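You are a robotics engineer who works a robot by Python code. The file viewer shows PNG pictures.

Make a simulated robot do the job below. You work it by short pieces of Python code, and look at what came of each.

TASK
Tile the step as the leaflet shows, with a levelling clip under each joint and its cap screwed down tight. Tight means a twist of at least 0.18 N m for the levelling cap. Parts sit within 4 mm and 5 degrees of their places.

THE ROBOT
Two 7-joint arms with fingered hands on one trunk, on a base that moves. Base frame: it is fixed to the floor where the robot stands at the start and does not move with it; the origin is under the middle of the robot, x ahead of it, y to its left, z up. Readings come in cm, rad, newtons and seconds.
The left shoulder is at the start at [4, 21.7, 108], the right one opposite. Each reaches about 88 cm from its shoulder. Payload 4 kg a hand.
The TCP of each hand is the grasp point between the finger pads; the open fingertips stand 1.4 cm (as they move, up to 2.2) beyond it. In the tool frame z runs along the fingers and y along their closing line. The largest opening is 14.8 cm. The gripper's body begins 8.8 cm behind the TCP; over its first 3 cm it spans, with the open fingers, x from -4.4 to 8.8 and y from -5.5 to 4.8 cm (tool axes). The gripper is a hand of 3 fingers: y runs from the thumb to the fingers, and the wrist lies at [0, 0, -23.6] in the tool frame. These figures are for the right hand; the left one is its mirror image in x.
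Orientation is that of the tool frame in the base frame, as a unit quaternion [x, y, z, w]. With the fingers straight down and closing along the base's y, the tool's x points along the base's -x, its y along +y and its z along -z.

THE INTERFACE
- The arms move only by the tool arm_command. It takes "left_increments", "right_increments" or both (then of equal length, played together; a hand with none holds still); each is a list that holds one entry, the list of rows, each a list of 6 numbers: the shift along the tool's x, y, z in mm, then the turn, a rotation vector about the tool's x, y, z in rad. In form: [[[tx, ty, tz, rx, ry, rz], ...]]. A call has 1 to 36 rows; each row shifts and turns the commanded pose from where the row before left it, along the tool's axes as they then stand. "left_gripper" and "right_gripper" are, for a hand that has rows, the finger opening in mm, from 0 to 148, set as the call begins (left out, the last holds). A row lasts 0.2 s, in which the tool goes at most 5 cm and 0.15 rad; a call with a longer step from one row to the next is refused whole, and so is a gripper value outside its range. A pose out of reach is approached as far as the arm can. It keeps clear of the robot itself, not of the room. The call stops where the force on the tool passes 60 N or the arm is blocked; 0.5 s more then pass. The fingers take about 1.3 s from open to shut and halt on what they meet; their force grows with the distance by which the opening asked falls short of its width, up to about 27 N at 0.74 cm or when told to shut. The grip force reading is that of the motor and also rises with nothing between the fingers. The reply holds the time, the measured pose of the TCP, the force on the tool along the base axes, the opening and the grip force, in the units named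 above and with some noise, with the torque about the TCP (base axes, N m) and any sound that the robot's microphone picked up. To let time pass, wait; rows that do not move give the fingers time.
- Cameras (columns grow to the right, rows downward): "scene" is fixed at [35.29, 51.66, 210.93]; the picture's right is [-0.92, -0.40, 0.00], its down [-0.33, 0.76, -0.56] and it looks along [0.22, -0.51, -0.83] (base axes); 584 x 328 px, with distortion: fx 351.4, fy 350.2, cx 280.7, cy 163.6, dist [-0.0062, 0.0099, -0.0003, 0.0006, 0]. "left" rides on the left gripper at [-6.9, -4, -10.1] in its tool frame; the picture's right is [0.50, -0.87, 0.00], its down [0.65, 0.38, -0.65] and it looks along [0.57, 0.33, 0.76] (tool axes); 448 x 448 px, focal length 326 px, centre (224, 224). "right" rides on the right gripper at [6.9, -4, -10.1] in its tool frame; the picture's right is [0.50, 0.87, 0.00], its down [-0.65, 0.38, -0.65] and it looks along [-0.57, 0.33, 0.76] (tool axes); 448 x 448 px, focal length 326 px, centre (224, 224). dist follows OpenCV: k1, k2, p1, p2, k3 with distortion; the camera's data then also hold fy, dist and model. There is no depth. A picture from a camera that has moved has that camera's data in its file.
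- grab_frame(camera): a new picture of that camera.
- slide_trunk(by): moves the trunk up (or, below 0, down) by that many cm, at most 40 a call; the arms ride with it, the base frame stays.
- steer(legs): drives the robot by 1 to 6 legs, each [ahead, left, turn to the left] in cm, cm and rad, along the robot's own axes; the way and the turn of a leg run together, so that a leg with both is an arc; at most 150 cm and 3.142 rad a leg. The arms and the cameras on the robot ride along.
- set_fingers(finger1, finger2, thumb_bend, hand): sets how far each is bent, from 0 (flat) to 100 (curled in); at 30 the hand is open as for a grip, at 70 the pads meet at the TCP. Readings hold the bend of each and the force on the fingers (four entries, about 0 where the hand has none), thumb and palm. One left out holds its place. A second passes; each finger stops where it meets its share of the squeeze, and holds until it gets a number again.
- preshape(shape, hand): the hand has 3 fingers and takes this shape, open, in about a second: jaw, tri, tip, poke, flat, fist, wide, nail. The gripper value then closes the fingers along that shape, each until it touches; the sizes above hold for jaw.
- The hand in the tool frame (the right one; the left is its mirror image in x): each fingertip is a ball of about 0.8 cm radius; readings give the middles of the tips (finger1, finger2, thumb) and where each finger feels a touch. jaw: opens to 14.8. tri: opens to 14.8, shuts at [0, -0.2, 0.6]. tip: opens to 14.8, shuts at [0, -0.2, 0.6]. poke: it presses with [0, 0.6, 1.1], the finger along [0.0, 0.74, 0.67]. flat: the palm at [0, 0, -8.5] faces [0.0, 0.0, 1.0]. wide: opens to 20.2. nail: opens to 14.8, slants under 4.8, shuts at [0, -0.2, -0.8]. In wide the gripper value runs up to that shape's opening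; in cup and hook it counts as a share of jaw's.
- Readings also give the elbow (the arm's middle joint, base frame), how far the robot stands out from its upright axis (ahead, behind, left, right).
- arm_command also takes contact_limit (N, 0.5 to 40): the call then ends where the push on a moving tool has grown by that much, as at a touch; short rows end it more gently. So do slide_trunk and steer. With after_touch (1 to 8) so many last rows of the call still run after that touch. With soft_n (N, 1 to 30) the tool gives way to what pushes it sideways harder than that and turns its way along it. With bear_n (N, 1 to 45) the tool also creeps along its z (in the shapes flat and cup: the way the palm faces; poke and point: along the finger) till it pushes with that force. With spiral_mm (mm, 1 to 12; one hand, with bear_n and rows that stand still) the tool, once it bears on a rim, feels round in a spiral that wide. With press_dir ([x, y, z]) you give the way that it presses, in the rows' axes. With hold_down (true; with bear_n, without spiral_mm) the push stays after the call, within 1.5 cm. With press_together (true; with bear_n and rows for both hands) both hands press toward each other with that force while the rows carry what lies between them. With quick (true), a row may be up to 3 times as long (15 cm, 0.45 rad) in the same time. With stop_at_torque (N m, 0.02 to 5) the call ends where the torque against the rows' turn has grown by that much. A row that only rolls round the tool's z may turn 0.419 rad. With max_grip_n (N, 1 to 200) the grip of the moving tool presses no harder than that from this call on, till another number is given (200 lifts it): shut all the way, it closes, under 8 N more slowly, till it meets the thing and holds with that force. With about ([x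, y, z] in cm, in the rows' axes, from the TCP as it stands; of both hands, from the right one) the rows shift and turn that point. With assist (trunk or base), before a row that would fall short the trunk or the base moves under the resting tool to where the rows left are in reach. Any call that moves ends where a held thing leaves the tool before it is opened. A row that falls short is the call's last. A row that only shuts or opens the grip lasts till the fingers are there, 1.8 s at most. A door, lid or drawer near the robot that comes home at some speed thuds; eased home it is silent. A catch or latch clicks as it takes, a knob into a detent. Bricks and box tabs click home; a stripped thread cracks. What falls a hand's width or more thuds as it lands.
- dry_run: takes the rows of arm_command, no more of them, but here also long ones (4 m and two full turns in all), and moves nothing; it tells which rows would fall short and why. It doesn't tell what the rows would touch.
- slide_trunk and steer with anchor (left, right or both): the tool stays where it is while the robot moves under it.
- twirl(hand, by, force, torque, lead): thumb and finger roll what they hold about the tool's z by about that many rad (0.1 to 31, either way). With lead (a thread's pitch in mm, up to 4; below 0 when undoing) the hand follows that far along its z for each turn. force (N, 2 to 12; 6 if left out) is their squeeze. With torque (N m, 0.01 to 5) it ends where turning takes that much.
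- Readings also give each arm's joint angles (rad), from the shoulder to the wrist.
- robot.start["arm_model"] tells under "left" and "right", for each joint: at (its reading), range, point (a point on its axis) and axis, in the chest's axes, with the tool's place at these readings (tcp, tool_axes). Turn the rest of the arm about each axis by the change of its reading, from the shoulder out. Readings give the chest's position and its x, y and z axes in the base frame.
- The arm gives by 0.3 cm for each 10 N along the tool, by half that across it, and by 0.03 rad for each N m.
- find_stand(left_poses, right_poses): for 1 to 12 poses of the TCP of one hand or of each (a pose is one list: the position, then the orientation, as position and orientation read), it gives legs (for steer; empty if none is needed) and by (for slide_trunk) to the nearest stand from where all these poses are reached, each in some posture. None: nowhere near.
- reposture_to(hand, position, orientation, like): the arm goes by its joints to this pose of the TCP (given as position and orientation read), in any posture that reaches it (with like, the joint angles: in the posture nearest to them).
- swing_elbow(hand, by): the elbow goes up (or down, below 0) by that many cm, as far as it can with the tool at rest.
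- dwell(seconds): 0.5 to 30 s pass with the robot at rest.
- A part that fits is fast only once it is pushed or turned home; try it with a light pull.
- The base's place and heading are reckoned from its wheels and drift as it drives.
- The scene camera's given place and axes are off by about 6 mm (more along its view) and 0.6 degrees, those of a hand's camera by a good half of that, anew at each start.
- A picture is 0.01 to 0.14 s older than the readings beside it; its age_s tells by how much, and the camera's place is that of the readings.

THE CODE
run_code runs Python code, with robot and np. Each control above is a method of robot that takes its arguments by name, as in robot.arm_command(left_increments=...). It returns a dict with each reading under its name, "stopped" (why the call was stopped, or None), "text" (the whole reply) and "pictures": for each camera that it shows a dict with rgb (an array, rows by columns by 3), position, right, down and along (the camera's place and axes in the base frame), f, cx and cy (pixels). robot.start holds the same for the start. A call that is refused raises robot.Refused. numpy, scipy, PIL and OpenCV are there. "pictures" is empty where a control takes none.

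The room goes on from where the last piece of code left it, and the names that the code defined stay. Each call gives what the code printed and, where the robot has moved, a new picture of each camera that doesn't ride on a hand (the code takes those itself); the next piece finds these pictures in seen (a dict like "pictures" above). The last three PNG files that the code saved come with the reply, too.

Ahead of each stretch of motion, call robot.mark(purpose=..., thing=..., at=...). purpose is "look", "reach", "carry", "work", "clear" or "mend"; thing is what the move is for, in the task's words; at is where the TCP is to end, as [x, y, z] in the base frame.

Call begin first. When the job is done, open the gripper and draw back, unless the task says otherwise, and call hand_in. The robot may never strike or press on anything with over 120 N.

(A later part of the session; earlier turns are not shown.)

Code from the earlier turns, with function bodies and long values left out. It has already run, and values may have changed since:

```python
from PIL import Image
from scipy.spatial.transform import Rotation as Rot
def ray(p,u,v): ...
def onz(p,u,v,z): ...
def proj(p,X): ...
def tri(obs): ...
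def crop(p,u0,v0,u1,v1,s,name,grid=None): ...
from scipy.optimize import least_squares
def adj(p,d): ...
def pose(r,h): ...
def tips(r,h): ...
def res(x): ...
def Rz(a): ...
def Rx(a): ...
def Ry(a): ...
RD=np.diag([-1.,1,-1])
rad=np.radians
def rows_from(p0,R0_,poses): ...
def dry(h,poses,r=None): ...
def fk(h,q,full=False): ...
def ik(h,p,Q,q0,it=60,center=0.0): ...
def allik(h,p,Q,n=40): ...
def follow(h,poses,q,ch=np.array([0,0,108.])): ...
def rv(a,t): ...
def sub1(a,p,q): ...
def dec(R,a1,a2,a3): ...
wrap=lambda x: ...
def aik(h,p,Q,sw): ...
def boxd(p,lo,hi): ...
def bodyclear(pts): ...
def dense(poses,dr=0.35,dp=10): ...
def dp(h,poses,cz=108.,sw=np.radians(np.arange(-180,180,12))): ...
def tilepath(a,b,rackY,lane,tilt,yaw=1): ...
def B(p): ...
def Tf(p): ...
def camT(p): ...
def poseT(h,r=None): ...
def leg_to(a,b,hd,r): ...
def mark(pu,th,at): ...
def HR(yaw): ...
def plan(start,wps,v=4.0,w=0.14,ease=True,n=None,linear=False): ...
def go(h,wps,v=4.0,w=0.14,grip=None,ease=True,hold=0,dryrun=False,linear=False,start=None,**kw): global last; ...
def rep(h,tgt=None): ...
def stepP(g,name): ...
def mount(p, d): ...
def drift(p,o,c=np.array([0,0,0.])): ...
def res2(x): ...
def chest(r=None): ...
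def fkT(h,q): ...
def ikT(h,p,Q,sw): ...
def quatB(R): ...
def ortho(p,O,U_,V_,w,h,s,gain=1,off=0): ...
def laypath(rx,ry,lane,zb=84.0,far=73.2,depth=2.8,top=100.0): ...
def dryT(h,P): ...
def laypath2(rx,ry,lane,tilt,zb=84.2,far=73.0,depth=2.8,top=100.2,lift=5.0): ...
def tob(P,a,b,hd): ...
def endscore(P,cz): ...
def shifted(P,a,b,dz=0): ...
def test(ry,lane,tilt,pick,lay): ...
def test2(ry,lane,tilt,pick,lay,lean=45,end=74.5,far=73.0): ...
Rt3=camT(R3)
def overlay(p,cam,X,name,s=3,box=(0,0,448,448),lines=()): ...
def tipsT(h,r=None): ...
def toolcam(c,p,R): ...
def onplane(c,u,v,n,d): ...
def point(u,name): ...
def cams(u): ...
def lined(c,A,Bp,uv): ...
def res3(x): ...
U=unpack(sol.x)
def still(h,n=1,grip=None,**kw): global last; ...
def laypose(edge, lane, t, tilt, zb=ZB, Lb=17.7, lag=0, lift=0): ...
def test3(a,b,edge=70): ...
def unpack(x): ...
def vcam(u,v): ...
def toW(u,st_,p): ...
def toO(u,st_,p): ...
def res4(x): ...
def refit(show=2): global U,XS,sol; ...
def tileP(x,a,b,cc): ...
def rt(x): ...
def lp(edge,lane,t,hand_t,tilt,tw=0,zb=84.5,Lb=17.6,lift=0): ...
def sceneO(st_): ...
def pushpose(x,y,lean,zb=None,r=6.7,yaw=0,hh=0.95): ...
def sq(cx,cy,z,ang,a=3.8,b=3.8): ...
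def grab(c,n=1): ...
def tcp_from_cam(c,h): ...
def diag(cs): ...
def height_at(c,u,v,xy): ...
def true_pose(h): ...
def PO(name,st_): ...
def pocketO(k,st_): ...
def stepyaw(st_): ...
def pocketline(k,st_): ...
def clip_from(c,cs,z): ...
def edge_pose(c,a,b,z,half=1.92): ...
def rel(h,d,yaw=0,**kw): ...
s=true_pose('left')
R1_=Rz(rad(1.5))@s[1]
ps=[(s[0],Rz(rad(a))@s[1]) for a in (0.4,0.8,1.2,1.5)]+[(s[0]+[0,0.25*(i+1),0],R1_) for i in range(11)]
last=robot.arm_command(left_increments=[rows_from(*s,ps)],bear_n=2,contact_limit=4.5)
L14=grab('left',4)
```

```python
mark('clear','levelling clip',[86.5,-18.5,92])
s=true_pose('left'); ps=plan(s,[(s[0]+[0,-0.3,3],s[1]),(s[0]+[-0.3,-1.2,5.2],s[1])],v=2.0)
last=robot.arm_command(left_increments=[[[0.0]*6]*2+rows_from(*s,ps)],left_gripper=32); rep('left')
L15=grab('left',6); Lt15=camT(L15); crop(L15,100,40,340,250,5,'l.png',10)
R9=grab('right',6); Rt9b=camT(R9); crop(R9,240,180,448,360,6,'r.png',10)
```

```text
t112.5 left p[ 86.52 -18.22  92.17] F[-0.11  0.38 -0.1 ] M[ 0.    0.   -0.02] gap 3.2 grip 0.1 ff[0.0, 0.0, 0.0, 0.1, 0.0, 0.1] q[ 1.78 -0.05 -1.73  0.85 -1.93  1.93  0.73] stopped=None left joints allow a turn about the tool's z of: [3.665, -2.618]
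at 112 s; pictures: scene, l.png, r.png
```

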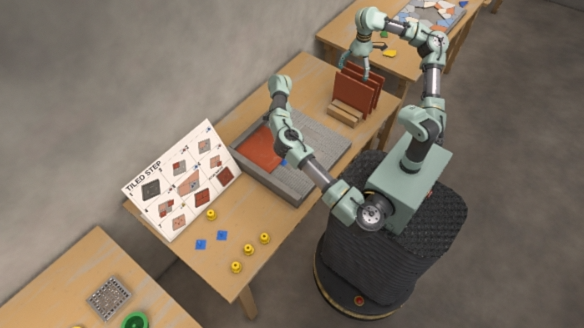

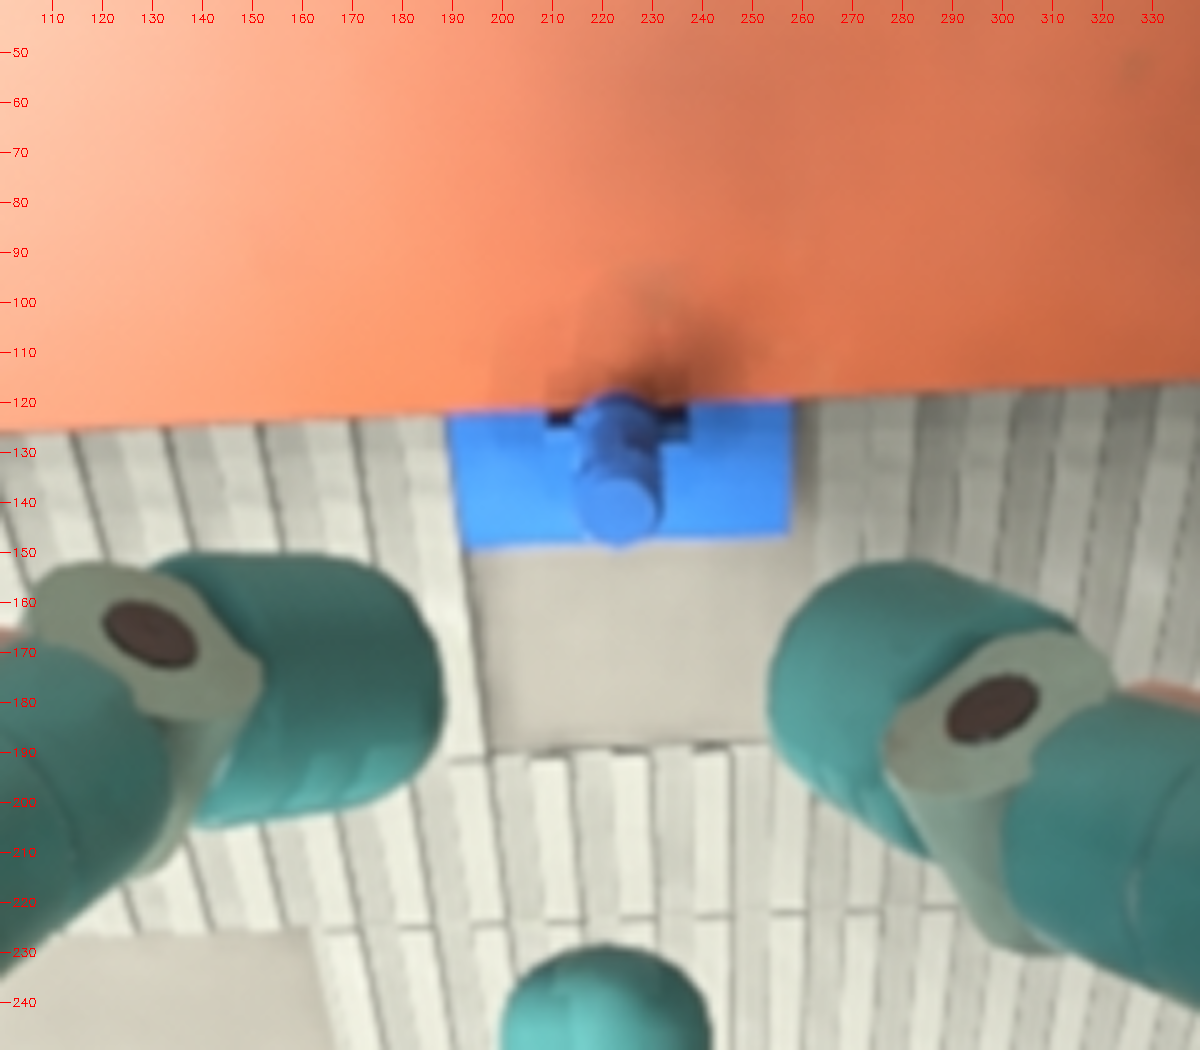

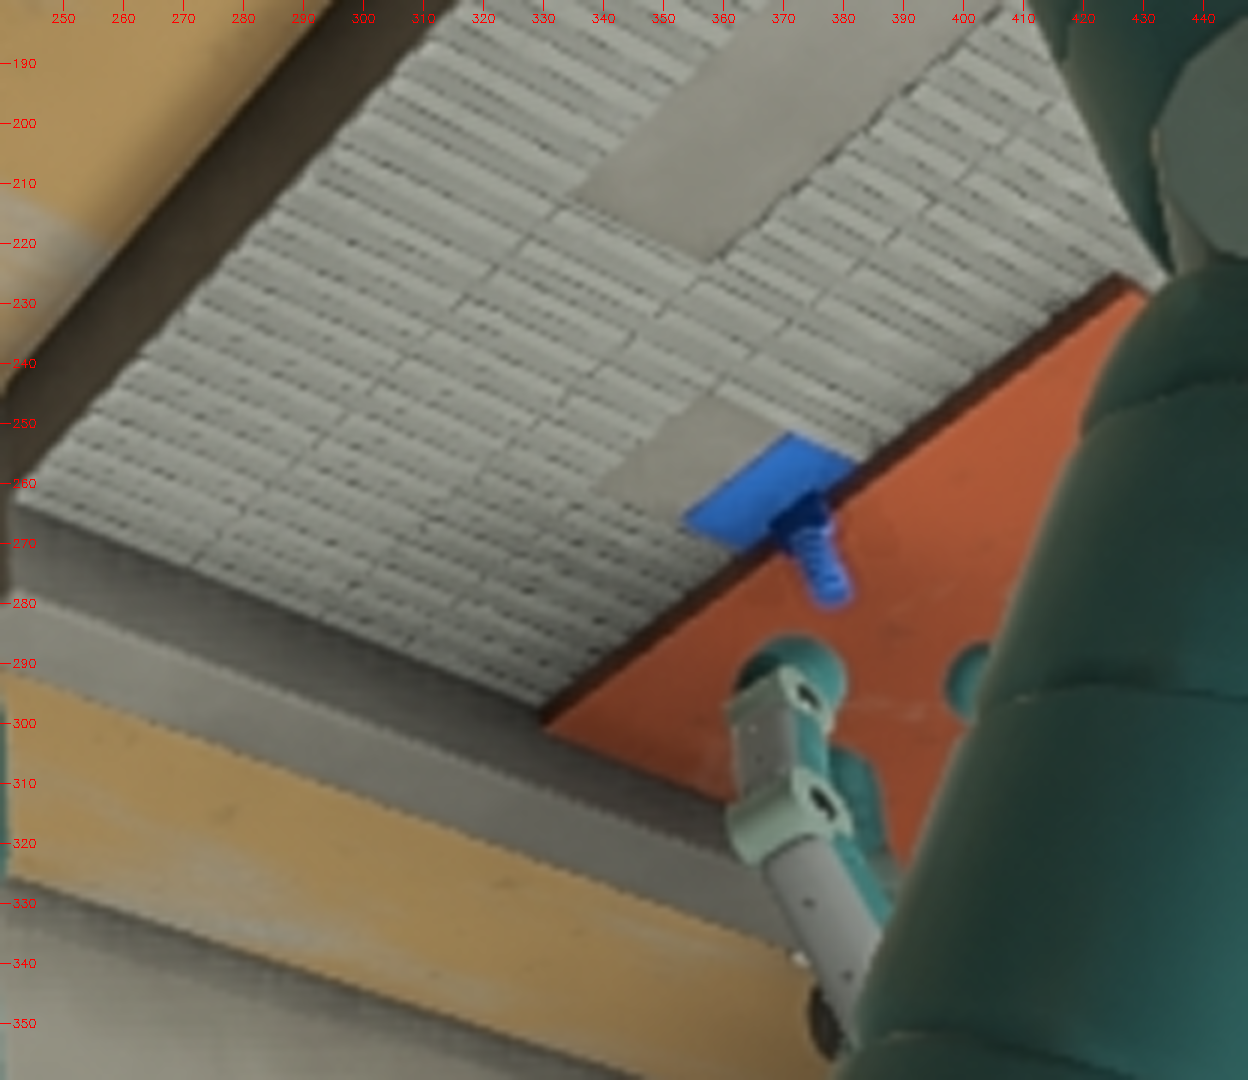

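```python
c=mount(Rt9b,U['dR']); ztop=100.7
e2=[onz(c,*uv,ztop) for uv in [(154.8,232.6),(289.5,0)]]; e3=[onz(c,*uv,ztop) for uv in [(94.5,209.3),(176,0)]]; print(e2,e3)
print([ (PO(f't{i} ft',3)+PO(f't{i} nt',3))/2 for i in (2,3,4)])
def both(wl,wr,v=4.0,w=0.14,gl=None,gr=None,hold=0,dryrun=False):
    global last
    sl,sr=true_pose('left'),true_pose('right'); n=max(len(plan(sl,wl,v,w)),len(plan(sr,wr,v,w)))
    a=dict(left_increments=[rows_from(*sl,plan(sl,wl,v,w,n=n))+[[0.0]*6]*hold],right_increments=[rows_from(*sr,plan(sr,wr,v,w,n=n))+[[0.0]*6]*hold])
    if dryrun: print(n,robot.dry_run(**a)['text']); return
    if gl is not None: a['left_gripper']=gl
    if gr is not None: a['right_gripper']=gr
    last=robot.arm_command(**a); rep('left',wl[-1]); rep('right',wr[-1])
def test4(a,b,ry,lane,end,edge=70,cur=(26,-15)):
    s=true_pose('right'); sh=np.array([a-cur[0],b-cur[1],0])
    P0=[(np.array([72.0,ry,99.1]),RD),(np.array([72.0,ry,105.5]),RD)]
    P=[(np.array([64,(ry+b-cur[1]+lane)/2,105.8]),HR(-45)),lp(edge,lane,12,15,0,lift=2.5),lp(edge,lane,12,15,0)]+[lp(e,lane,t,ht,0) for t,ht,e in [(30,31,edge),(50,49,edge),(70,67,70.6),(90,83,71.9)]]
    P+=[(P[-1][0]-[4.2,0,0],P[-1][1]),pushpose(49.8,lane,45),pushpose(end,lane+1.5,45)]
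    D=dense([s]+P0+[(p-sh,R) for p,R in P],0.2,9)[1:]
    print(a,b,len(D),robot.dry_run(right_increments=[rows_from(*s,D)])['text'].split('\n')[0][:170])
for a,b in [(0,-15),(-2,-15),(2,-15),(0,-10)]: test4(a,b,-52.8,-28.5,76.5)
```

```text
[array([ 81.9 , -53.16, 100.7 ]), array([ 64.93, -53.37, 100.7 ])] [array([ 81.93, -57.78, 100.7 ]), array([ 67.57, -57.92, 100.7 ])]
[array([ 72.2 , -53.25, 100.47]), array([ 72.19, -57.93, 100.47]), array([ 72.22, -62.57, 100.47])]
0 -15 32 right hand would fall short: row 12, 13, 32 (row 12: the arm would meet the other arm; short by 1.6 cm and 0.105 rad; another posture of the arm reaches the last pose; wi
-2 -15 32 right hand would fall short: row 7, 12, 13, 14, 15, 32 (row 7: the arm is stretched; short by 0.4 cm and 0.017 rad; another posture of the arm reaches the last pose; with
2 -15 32 right hand would fall short: row 12, 13, 24, 25, 26, 27, 28, 29 (row 12: the arm would meet the other arm; short by 1.2 cm and 0.07 rad; another posture of the arm reache
0 -10 32 every row is in reach
at 112 s; pictures: scene
```

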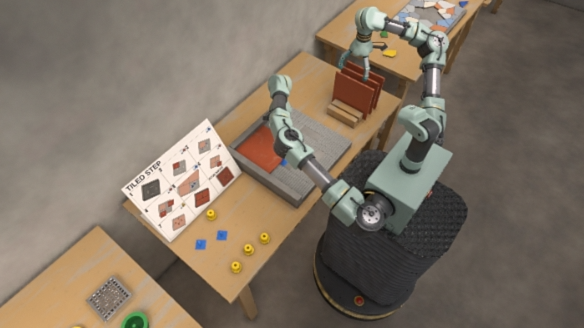

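```python
mark('reach','second tile',[72.0,-52.8,99.1])
wl=[((83,-10,99),HR(108)),((76,15,103),HR(85)),((73,32,102),HR(65))]; wr=[((72.0,-52.8,103.2),RD)]
both(wl,wr,v=4.5,gr=36)
print(last['right_fingertips'],true_pose('right')[0])
R3b=grab('right',4); c=mount(camT(R3b),U['dR'])
overlay(R3b,c,tipsT('right'),'r.png',s=3,lines=[[[81.9,-53.16,100.7],[68,-53.33,100.7]]])
L17=grab('left',4); crop(L17,0,0,448,448,2,'l.png',20)
```

```text
t116.4 left p[ 72.57  31.96 101.82] F[ 0.03 -0.1  -1.  ] M[-0.01 -0.02  0.  ] gap 3.2 grip 0.1 ff[0.0, 0.0, 0.0, 0.0, 0.1, 0.1] q[ 2.35  1.1  -2.14  1.48 -2.01  2.16 -0.87] stopped=None err[-0.43 -0.04 -0.18] [-0.006, -0.002, 0.004] left joints allow a turn about the tool's z of: [2.094, -4.363] right joints allow a turn about the tool's z of: [3.491, -3.142]
t116.4 right p[ 72.02 -52.91 103.26] F[ 0.54 -0.06  0.9 ] M[-0.    0.01  0.01] gap 3.59 grip 0.1 ff[0.0, 0.0, 0.0, 0.1, 0.1, 0.1] q[ 2.26  1.01 -1.94  1.68  2.72 -2.2  -0.16] stopped=None err[ 0.02 -0.11  0.06] [-0.006, 0.001, -0.005] left joints allow a turn about the tool's z of: [2.094, -4.363] right joints allow a turn about the tool's z of: [3.491, -3.142]
[[2.21, 1.29, 0.44], [-2.28, 1.24, 0.63], [-0.01, -2.49, 0.68]] [ 71.93 -52.85 103.19]
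at 116 s; pictures: scene, r.png, l.png
```

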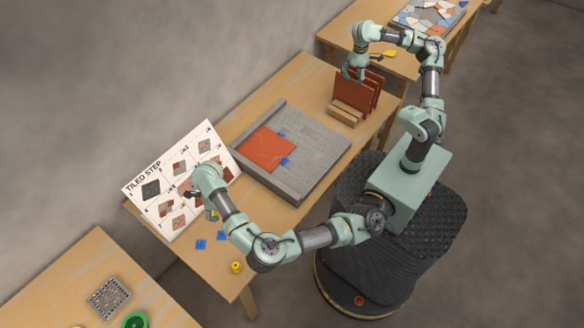

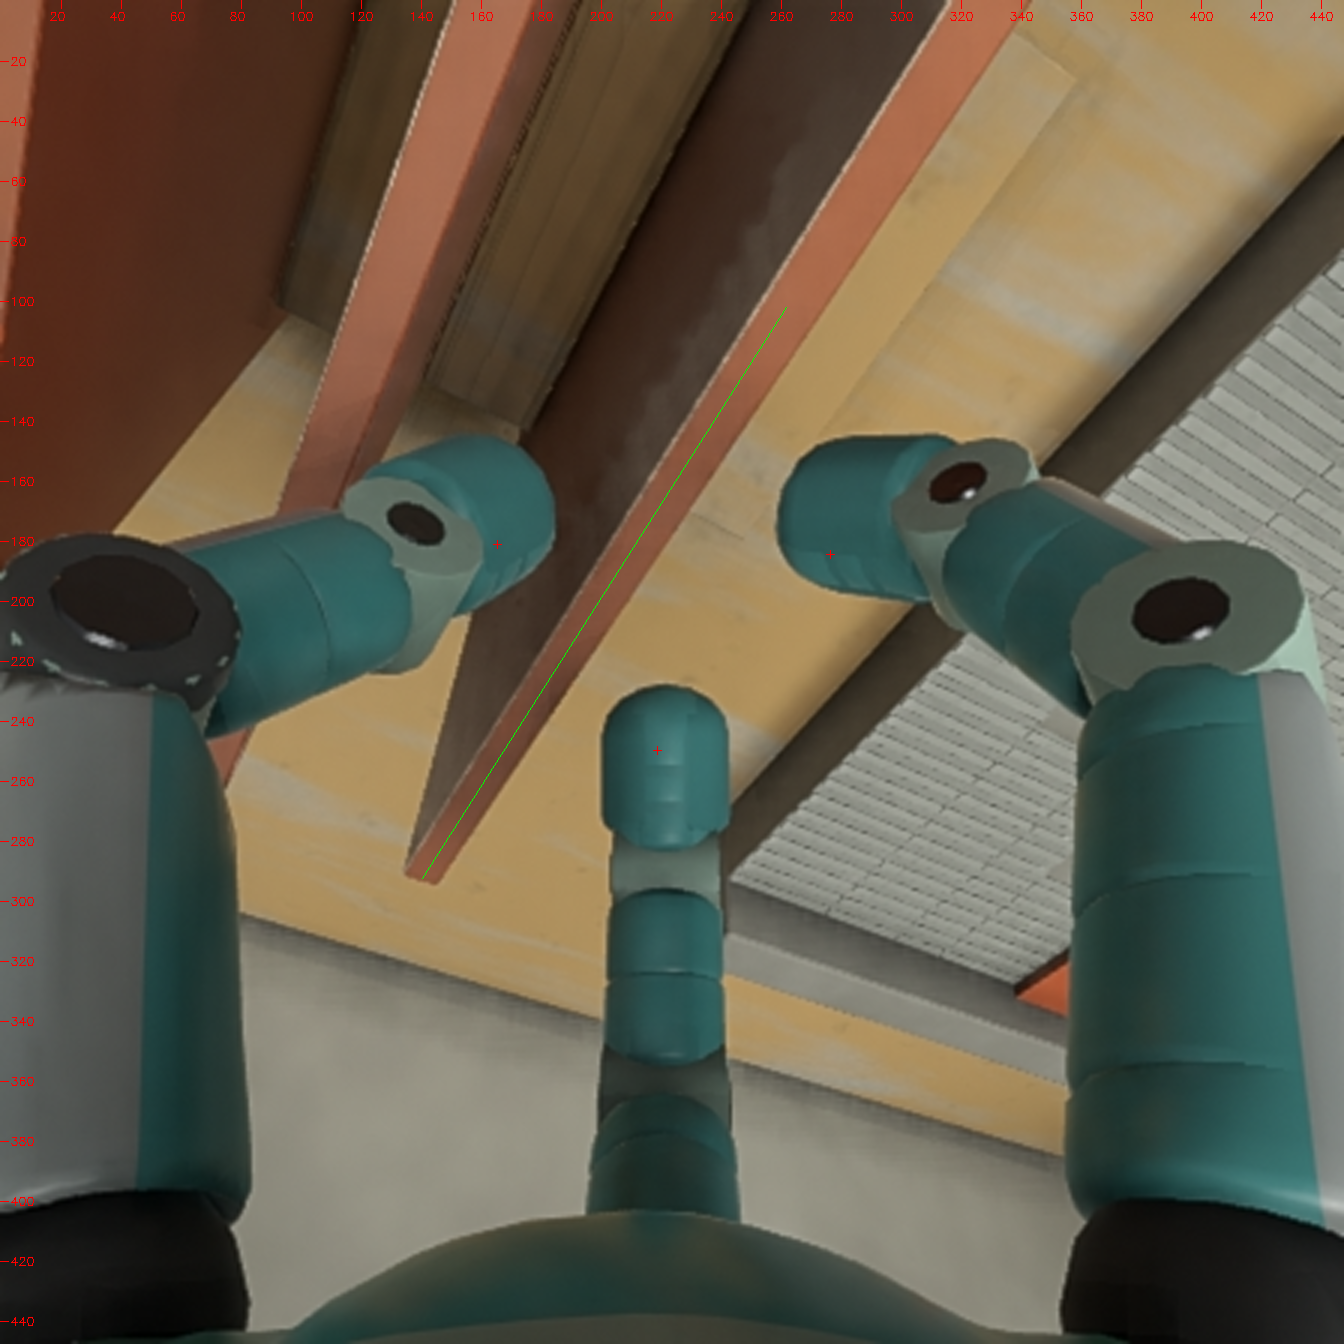

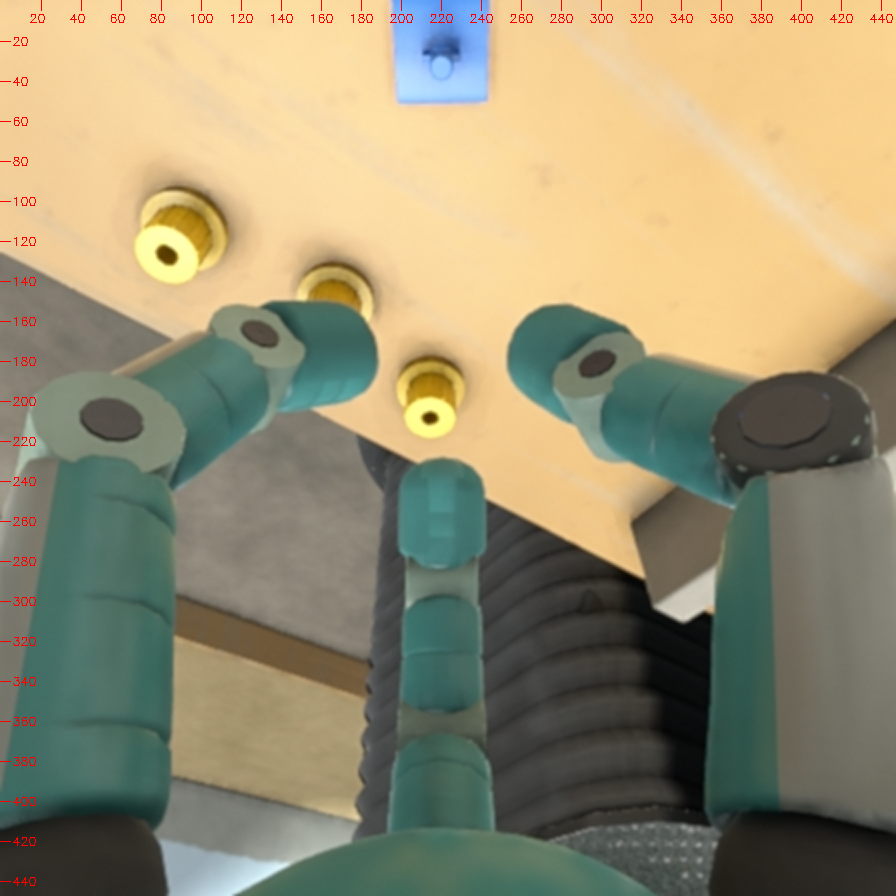

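```python
R3b=grab('right',20); c=mount(camT(R3b),U['dR'])
A=ortho(c,[60,-53.68,102],[1,0,0],[0,0,-1],24,22,35,3.0,20); Bm=ortho(mount(Rt3,U['dR']),[59.3,-48.8,102],[1,0,0],[0,0,-1],24,22,35,3.0,20)
Image.fromarray(np.hstack([A,Bm])).save('r.png')
S=grab('scene',10); crop(S,310,40,400,130,10,'s1.png',10)
```

```text
at 116 s; pictures: r.png, s1.png
```

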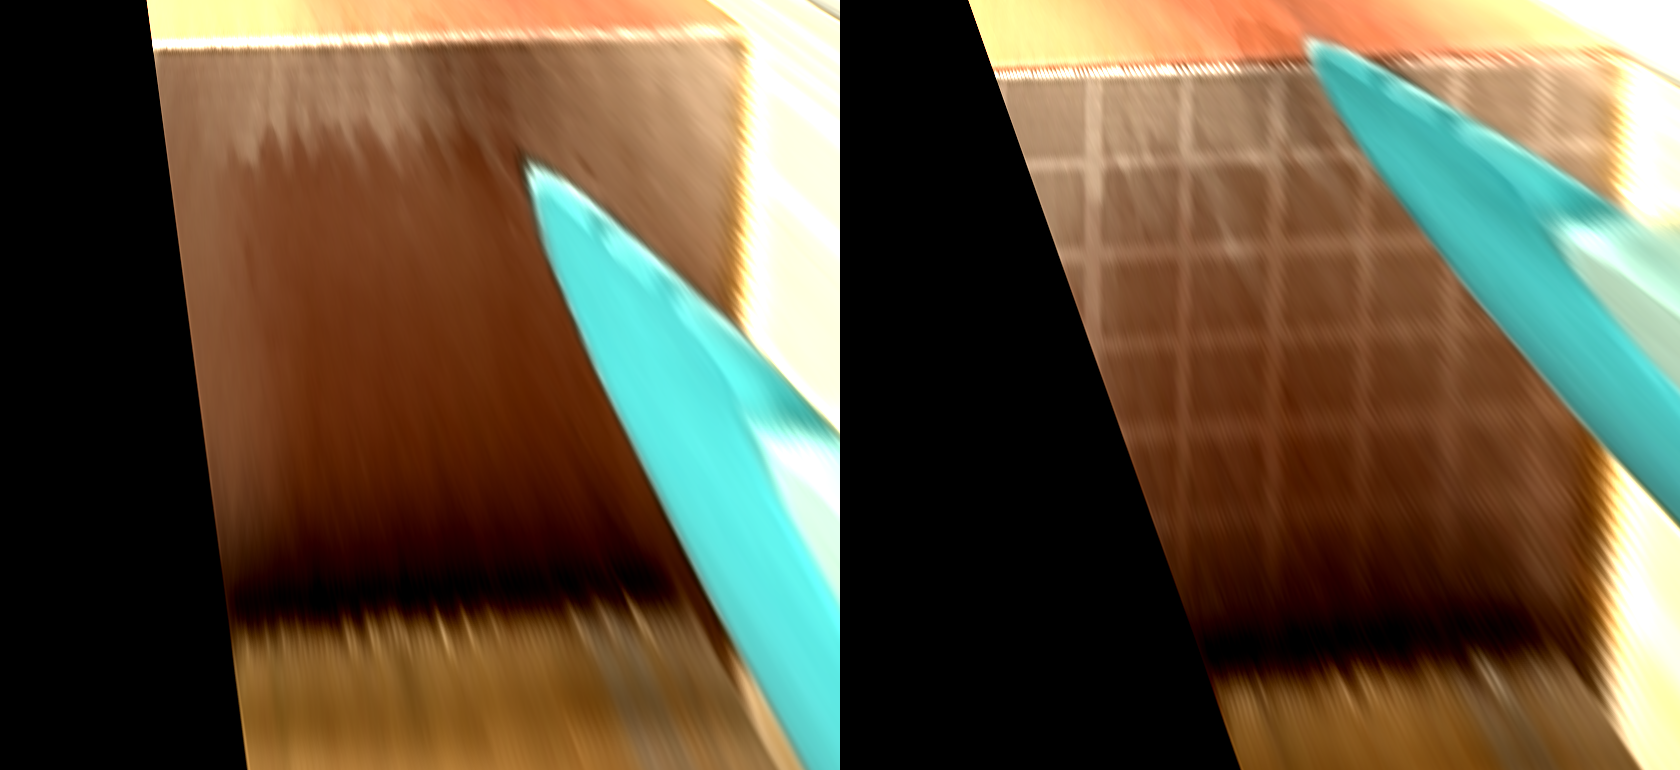

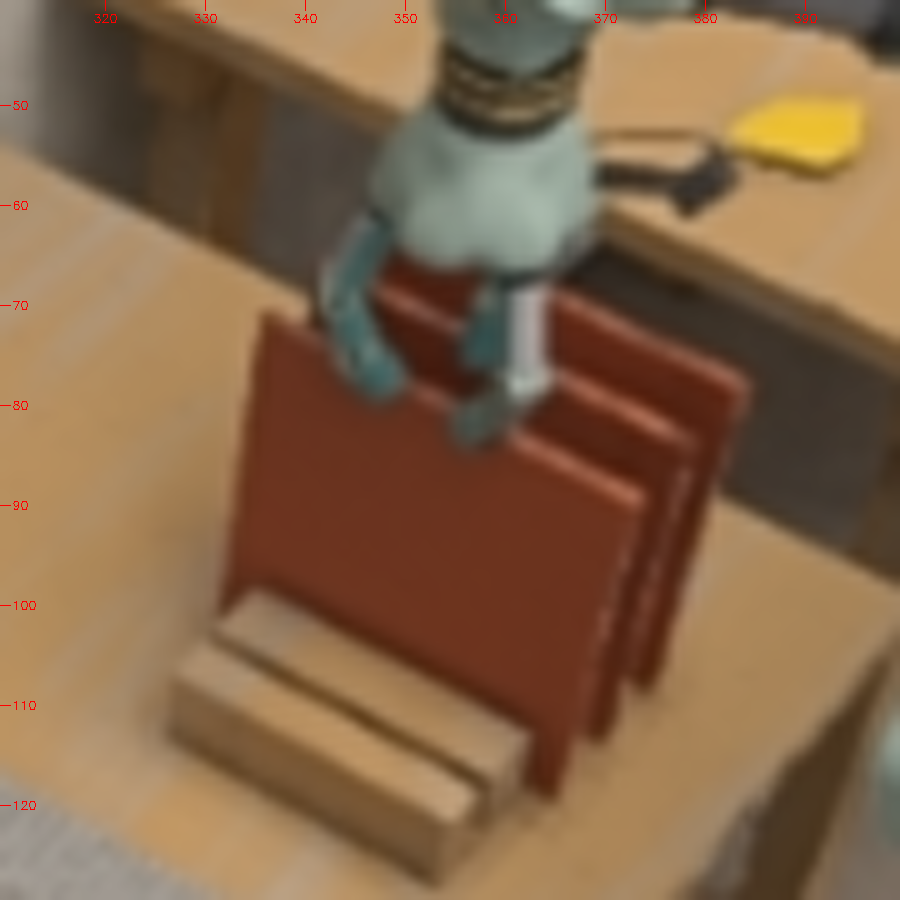

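```python
go('right',[((72.0,-52.82,99.05),RD)],v=1.0,start=true_pose('right'))
still('right',9,0,max_grip_n=200)
R4=grab('right',1); crop(R4,0,0,448,448,2,'r2.png',20)
for a,b in [(0,-15),(0,-12),(-1,-12)]: test4(a,b,-52.8,-28.5,76.5)
```

```text
t118.0 right p[ 72.07 -52.62  99.11] F[ 0.08  0.44 -0.2 ] M[-0.02 -0.03 -0.01] gap 3.59 grip 0.0 ff[0.0, 0.1, 0.0, 0.0, 0.1, 0.0] q[ 2.15  1.05 -1.9   1.74  2.6  -2.1  -0.2 ] stopped=None err[0.07 0.2  0.06] [0.004, 0.001, 0.005] right joints allow a turn about the tool's z of: [3.491, -3.316]
t121.6 right p[ 72.12 -52.78  98.93] F[-0.15 -0.56 -1.8 ] M[0.01 0.03 0.01] gap 1.03 grip 27.0 ff[26.9, 0.1, 0.0, 0.0, 24.6, 0.1] q[ 2.15  1.05 -1.9   1.74  2.6  -2.1  -0.2 ] stopped=None right joints allow a turn about the tool's z of: [3.491, -3.316]
[[0.31, 0.54, 0.32], [-0.74, 0.53, 0.36], [0.01, -1.26, 0.53]] [71.0, 71.0, 66.0]
0 -15 31 every row is in reach
0 -12 31 every row is in reach
-1 -12 31 every row is in reach
at 122 s; pictures: scene, r2.png
```

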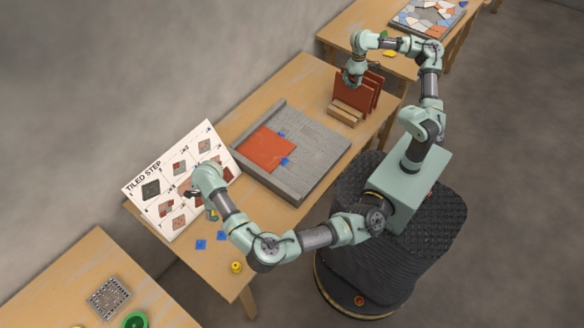

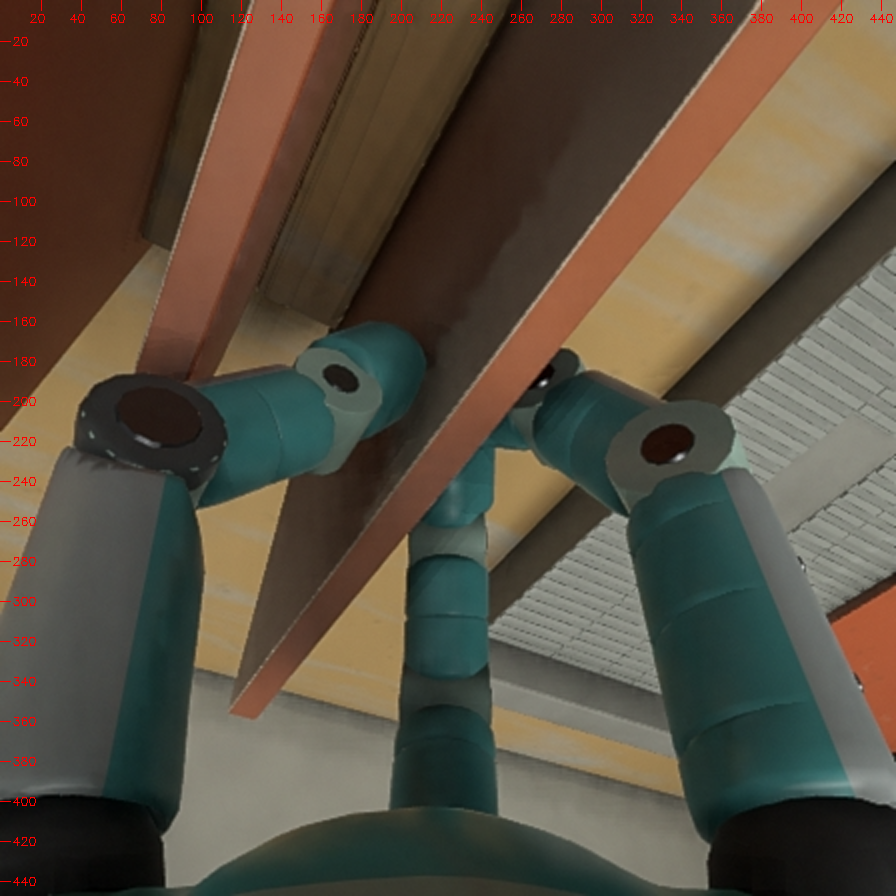

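```python
mark('carry','second tile',[54,-28.5,85.4])
s=true_pose('right')
wp=[(s[0]+[0,0,2.5],RD),(s[0]+[0,0.2,5.6],RD),(np.array([75.5,-43,106]),HR(-20)),(np.array([87,-31.5,105.8]),HR(-90))]
go('right',wp,v=2.8,w=0.13,start=s,dryrun=True)
go('right',wp,v=2.8,w=0.13,start=s)
R5=grab('right',2); crop(R5,0,0,448,448,2,'r2.png',20)
```

```text
17 every row is in reach
right fingertips at the last pose, as now bent (base frame): [[75.7, -53.8, 105.7], [75.4, -54.8, 105.8], [73.8, -53.6, 105.6]]
t126.3 right p[ 86.98 -31.58 106.06] F[-0.59 -0.48 -7.2 ] M[-0.   -0.03  0.  ] gap 1.03 grip 26.7 ff[0.1, 0.0, 0.0, 0.1, 24.1, 0.1] q[ 2.09  0.29 -1.93  0.94  2.81 -2.12  1.32] stopped=None err[-0.02 -0.08  0.26] [-0.001, -0.004, -0.001] right joints allow a turn about the tool's z of: [1.745, -4.887]
at 126 s; pictures: scene, r2.png
```

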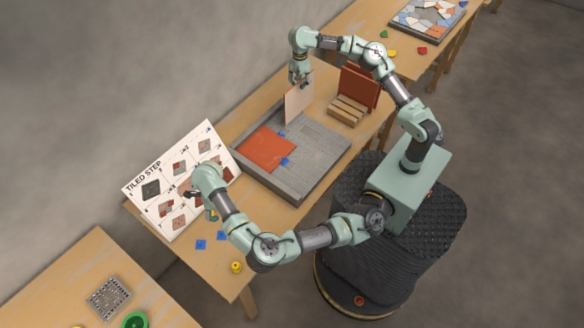

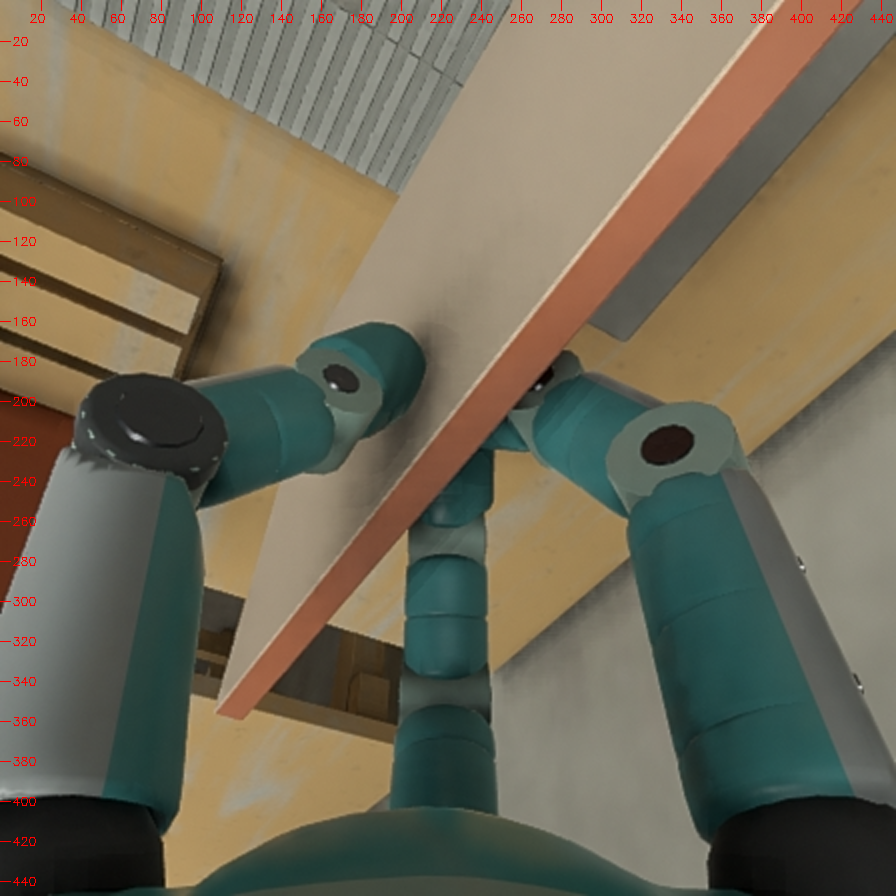

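```python
last=robot.steer(legs=[leg_to(-0.5,-12,0,last)]); rep('right'); print(last['robot x, y, heading'])
R5=grab('right',4); Rt5=camT(R5); crop(R5,0,0,448,448,3,'r.png',20); L5=grab('left',4); Lt5=camT(L5); crop(L5,0,0,448,448,2,'l.png',20)
S=grab('scene',6); crop(S,215,60,375,220,7,'s1.png',10)
```

```text
t128.8 right p[ 59.41 -28.49 105.97] F[ 0.51  0.04 -6.7 ] M[ 0.04 -0.06  0.03] gap 1.03 grip 27.8 ff[0.1, 0.0, 0.0, 0.1, 24.0, 0.0] q[ 2.09  0.29 -1.93  0.94  2.81 -2.12  1.32] stopped=None
[-3.89, -11.65, -0.279]
at 129 s; pictures: scene, r.png, l.png, s1.png
```

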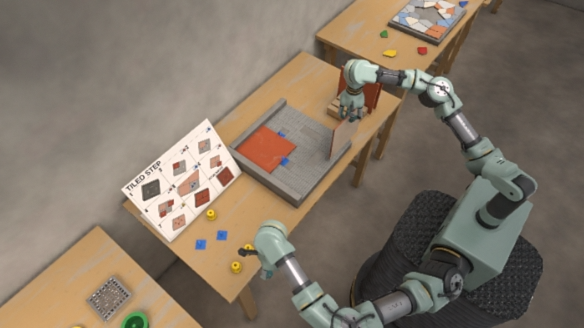

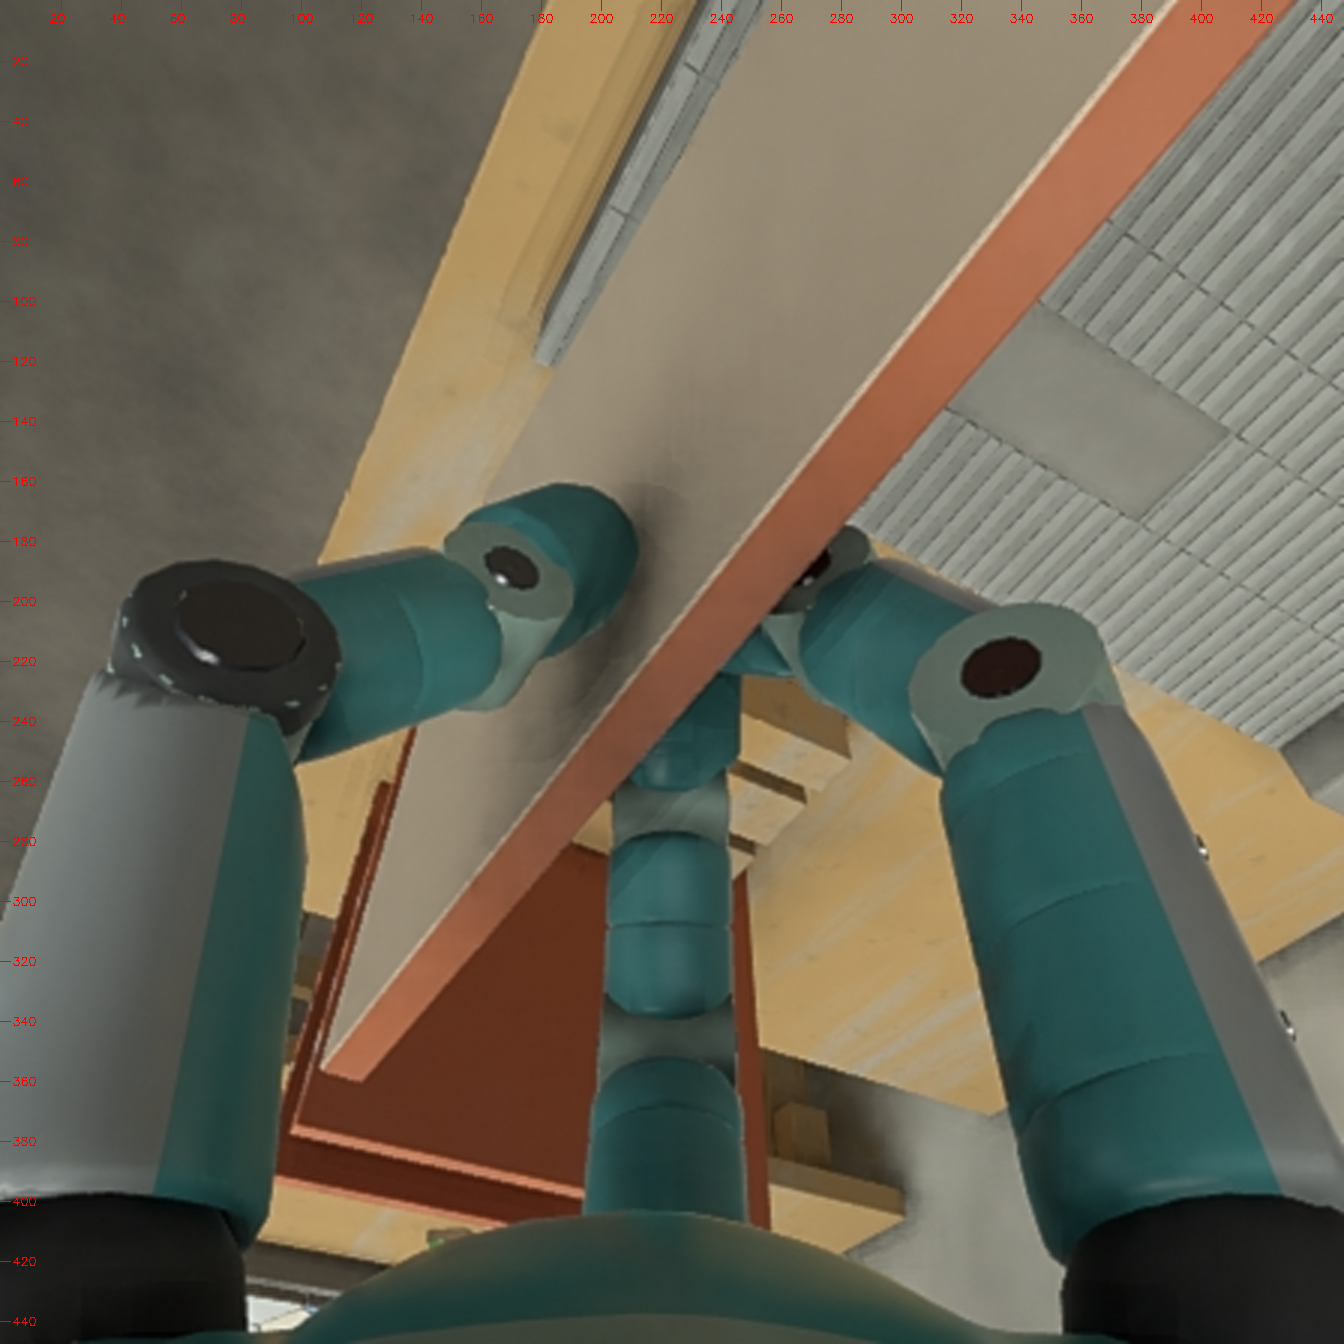

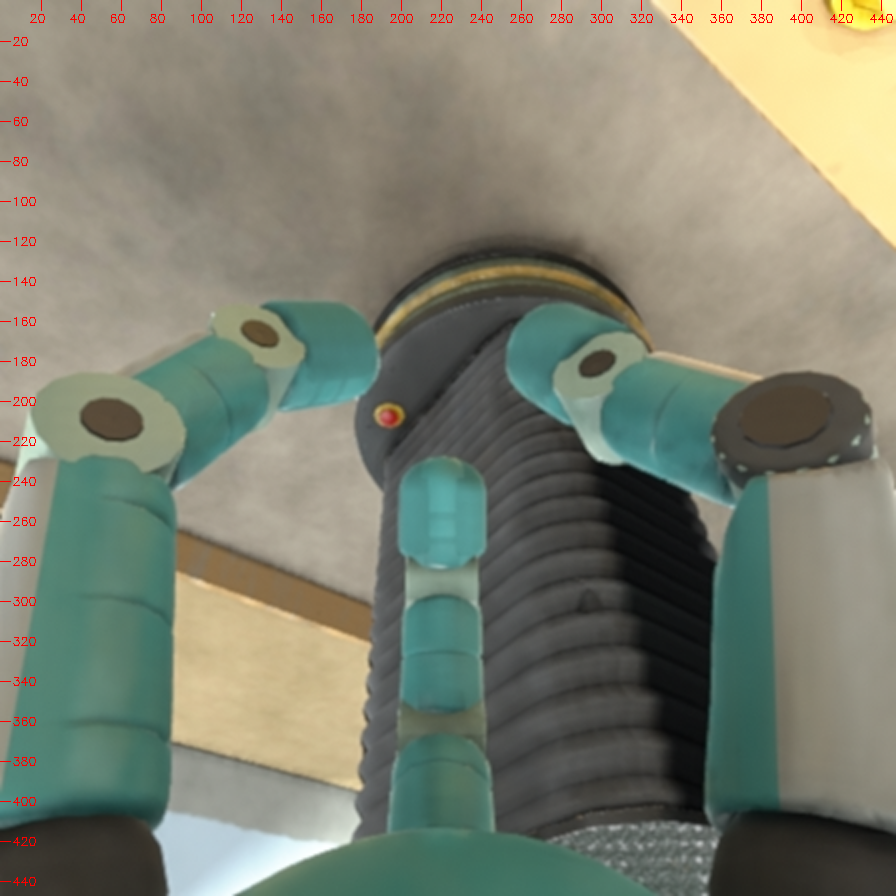

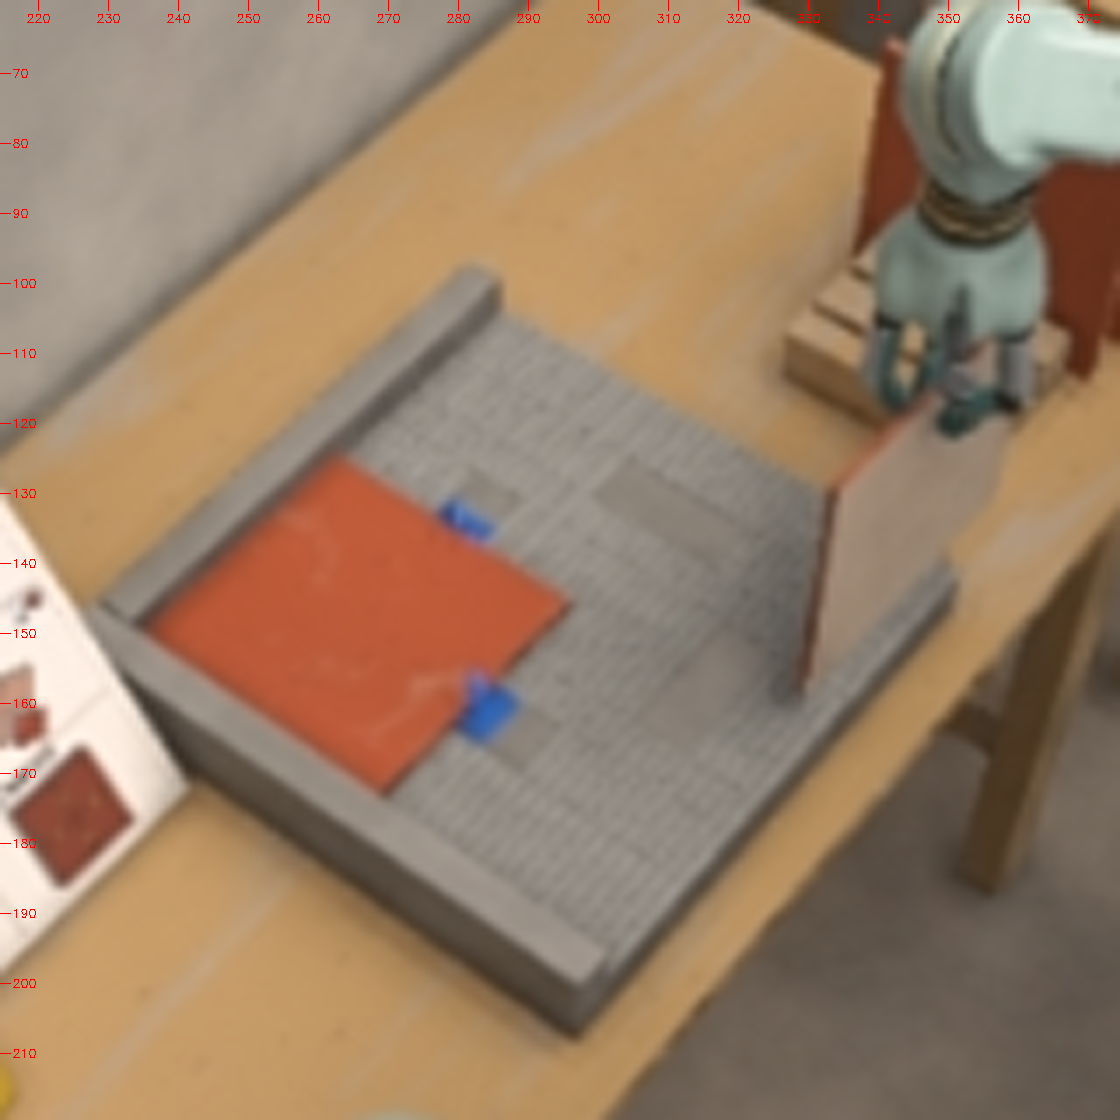

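```python
GS=U['g'].copy(); GS[:3]=0; GS[3]=0; GS[6]=38.05; GS[8]=20.2; GS[9]=10.08; GS[10]=4.95; GS[11]=2.12
def locate(c,ob,zb=84.6):
    f=lambda x:(proj(c,[np.r_[x[:2],zb+x[3]]+Rz(x[2])@stepP(GS,n) for n in ob])-np.array(list(ob.values()))).ravel()
    s=least_squares(lambda x:np.r_[f(x),x[3]/0.15],[96,3,0,0]); print('step',s.x[:2],'yaw',np.degrees(s.x[2]).round(2),'dz',s.x[3].round(2),'res',s.fun.round(1)); return s.x[:3]
def SP(o,u,v,z=0): return np.r_[o[:2],0]+Rz(o[2])@np.array([-u,-v,0])+[0,0,z]
c=mount(Rt5,U['dR']); SO=locate(c,{'nr top':(177,119),'R fl':(410,143),'R fr':(377,173.5),'fr bed':(427,249.5)})
def tile_in_hand(c,corner,lines,t0=0):
    p,R=tcp_from_cam(c['raw'],'right'); pin=p+R@np.array([0,-0.2,0.5])
    TP=lambda x,a,b,cc: pin+Rot.from_rotvec(x[:3]).as_matrix()@Ry(-rad(t0))@np.array([cc+x[3],a+x[4],b+x[5]])
    def f(x):
        o=[proj(c,TP(x,-10,2.3,-0.4))[0]-corner[0],proj(c,TP(x,-10,2.3,0.4))[0]-corner[1],x[3:]/[0.1,0.2,0.3]]
        E={'top':((-10,2.3),(4,2.3)),'bot':((-10,-17.7),(4,-17.7)),'side':((-10,-17.7),(-10,2))}
        o.append([lined(c,TP(x,*E[k][0],-0.4),TP(x,*E[k][1],-0.4),uv) for k,uv in lines]); return np.concatenate(o)
    s=least_squares(f,np.zeros(6)); print('rot',np.degrees(s.x[:3]),'off',s.x[3:],'res',s.fun.round(1))
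    print('corners',[TP(s.x,a,b,-0.4) for a,b in [(10,-17.7),(-10,-17.7),(10,2.3),(-10,2.3)]]); return s.x
c['raw']=Rt5
x=tile_in_hand(c,[(106.5,356.3),(120.5,360)],[('top',(387,0)),('top',(250,174)),('bot',(254,0)),('bot',(184,122)),('bot',(165,160)),('side',(138,243))])
print(SP(SO,38,30.35),SP(SO,28,30.35),SP(SO,10,30.35))
```

```text
step [95.69  3.26] yaw 0.74 dz -0.13 res [-1.2  0.2 -0.3  0.6  2.2 -0.3 -0.8 -0.2 -0.9]
rot [-1.57 -0.36 -2.  ] off [-0.2  -0.15 -0.15] res [ 0.2  0.   0.7  0.3 -2.  -0.8 -0.5  0.  -0.1 -0.8 -0.7  1.8  0.1]
corners [array([ 59.17, -19.02,  87.31]), array([ 58.47, -39.  ,  87.85]), array([ 59.05, -18.47, 107.3 ]), array([ 58.35, -38.45, 107.85])]
[ 58.08 -27.58   0.  ] [ 68.08 -27.45   0.  ] [ 86.08 -27.22   0.  ]
at 129 s; pictures: none, as the robot has not moved
```

```python
lane=-28.2
w1=lp(69,lane,12,15,-1.6,-2.0,zb=84.55,lift=1.5); print(w1[0])
go('right',[w1],v=2.0,w=0.08,start=true_pose('right'),hold=1)
R5=grab('right',4); Rt5=camT(R5); crop(R5,0,0,448,448,3,'r.png',20)
```

```text
[ 65.8  -28.21 103.88]
t130.6 right p[ 65.73 -28.22 104.06] F[ 1.29  0.57 -7.2 ] M[-0.02  0.08  0.02] gap 1.04 grip 26.9 ff[0.1, 0.0, 0.0, 0.0, 25.6, 0.0] q[ 2.01  0.33 -1.83  1.    2.4  -1.78  1.16] stopped=None err[-0.07 -0.01  0.18] [-0.004, 0.0, -0.001] right joints allow a turn about the tool's z of: [2.094, -4.712]
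at 131 s; pictures: scene, r.png
```

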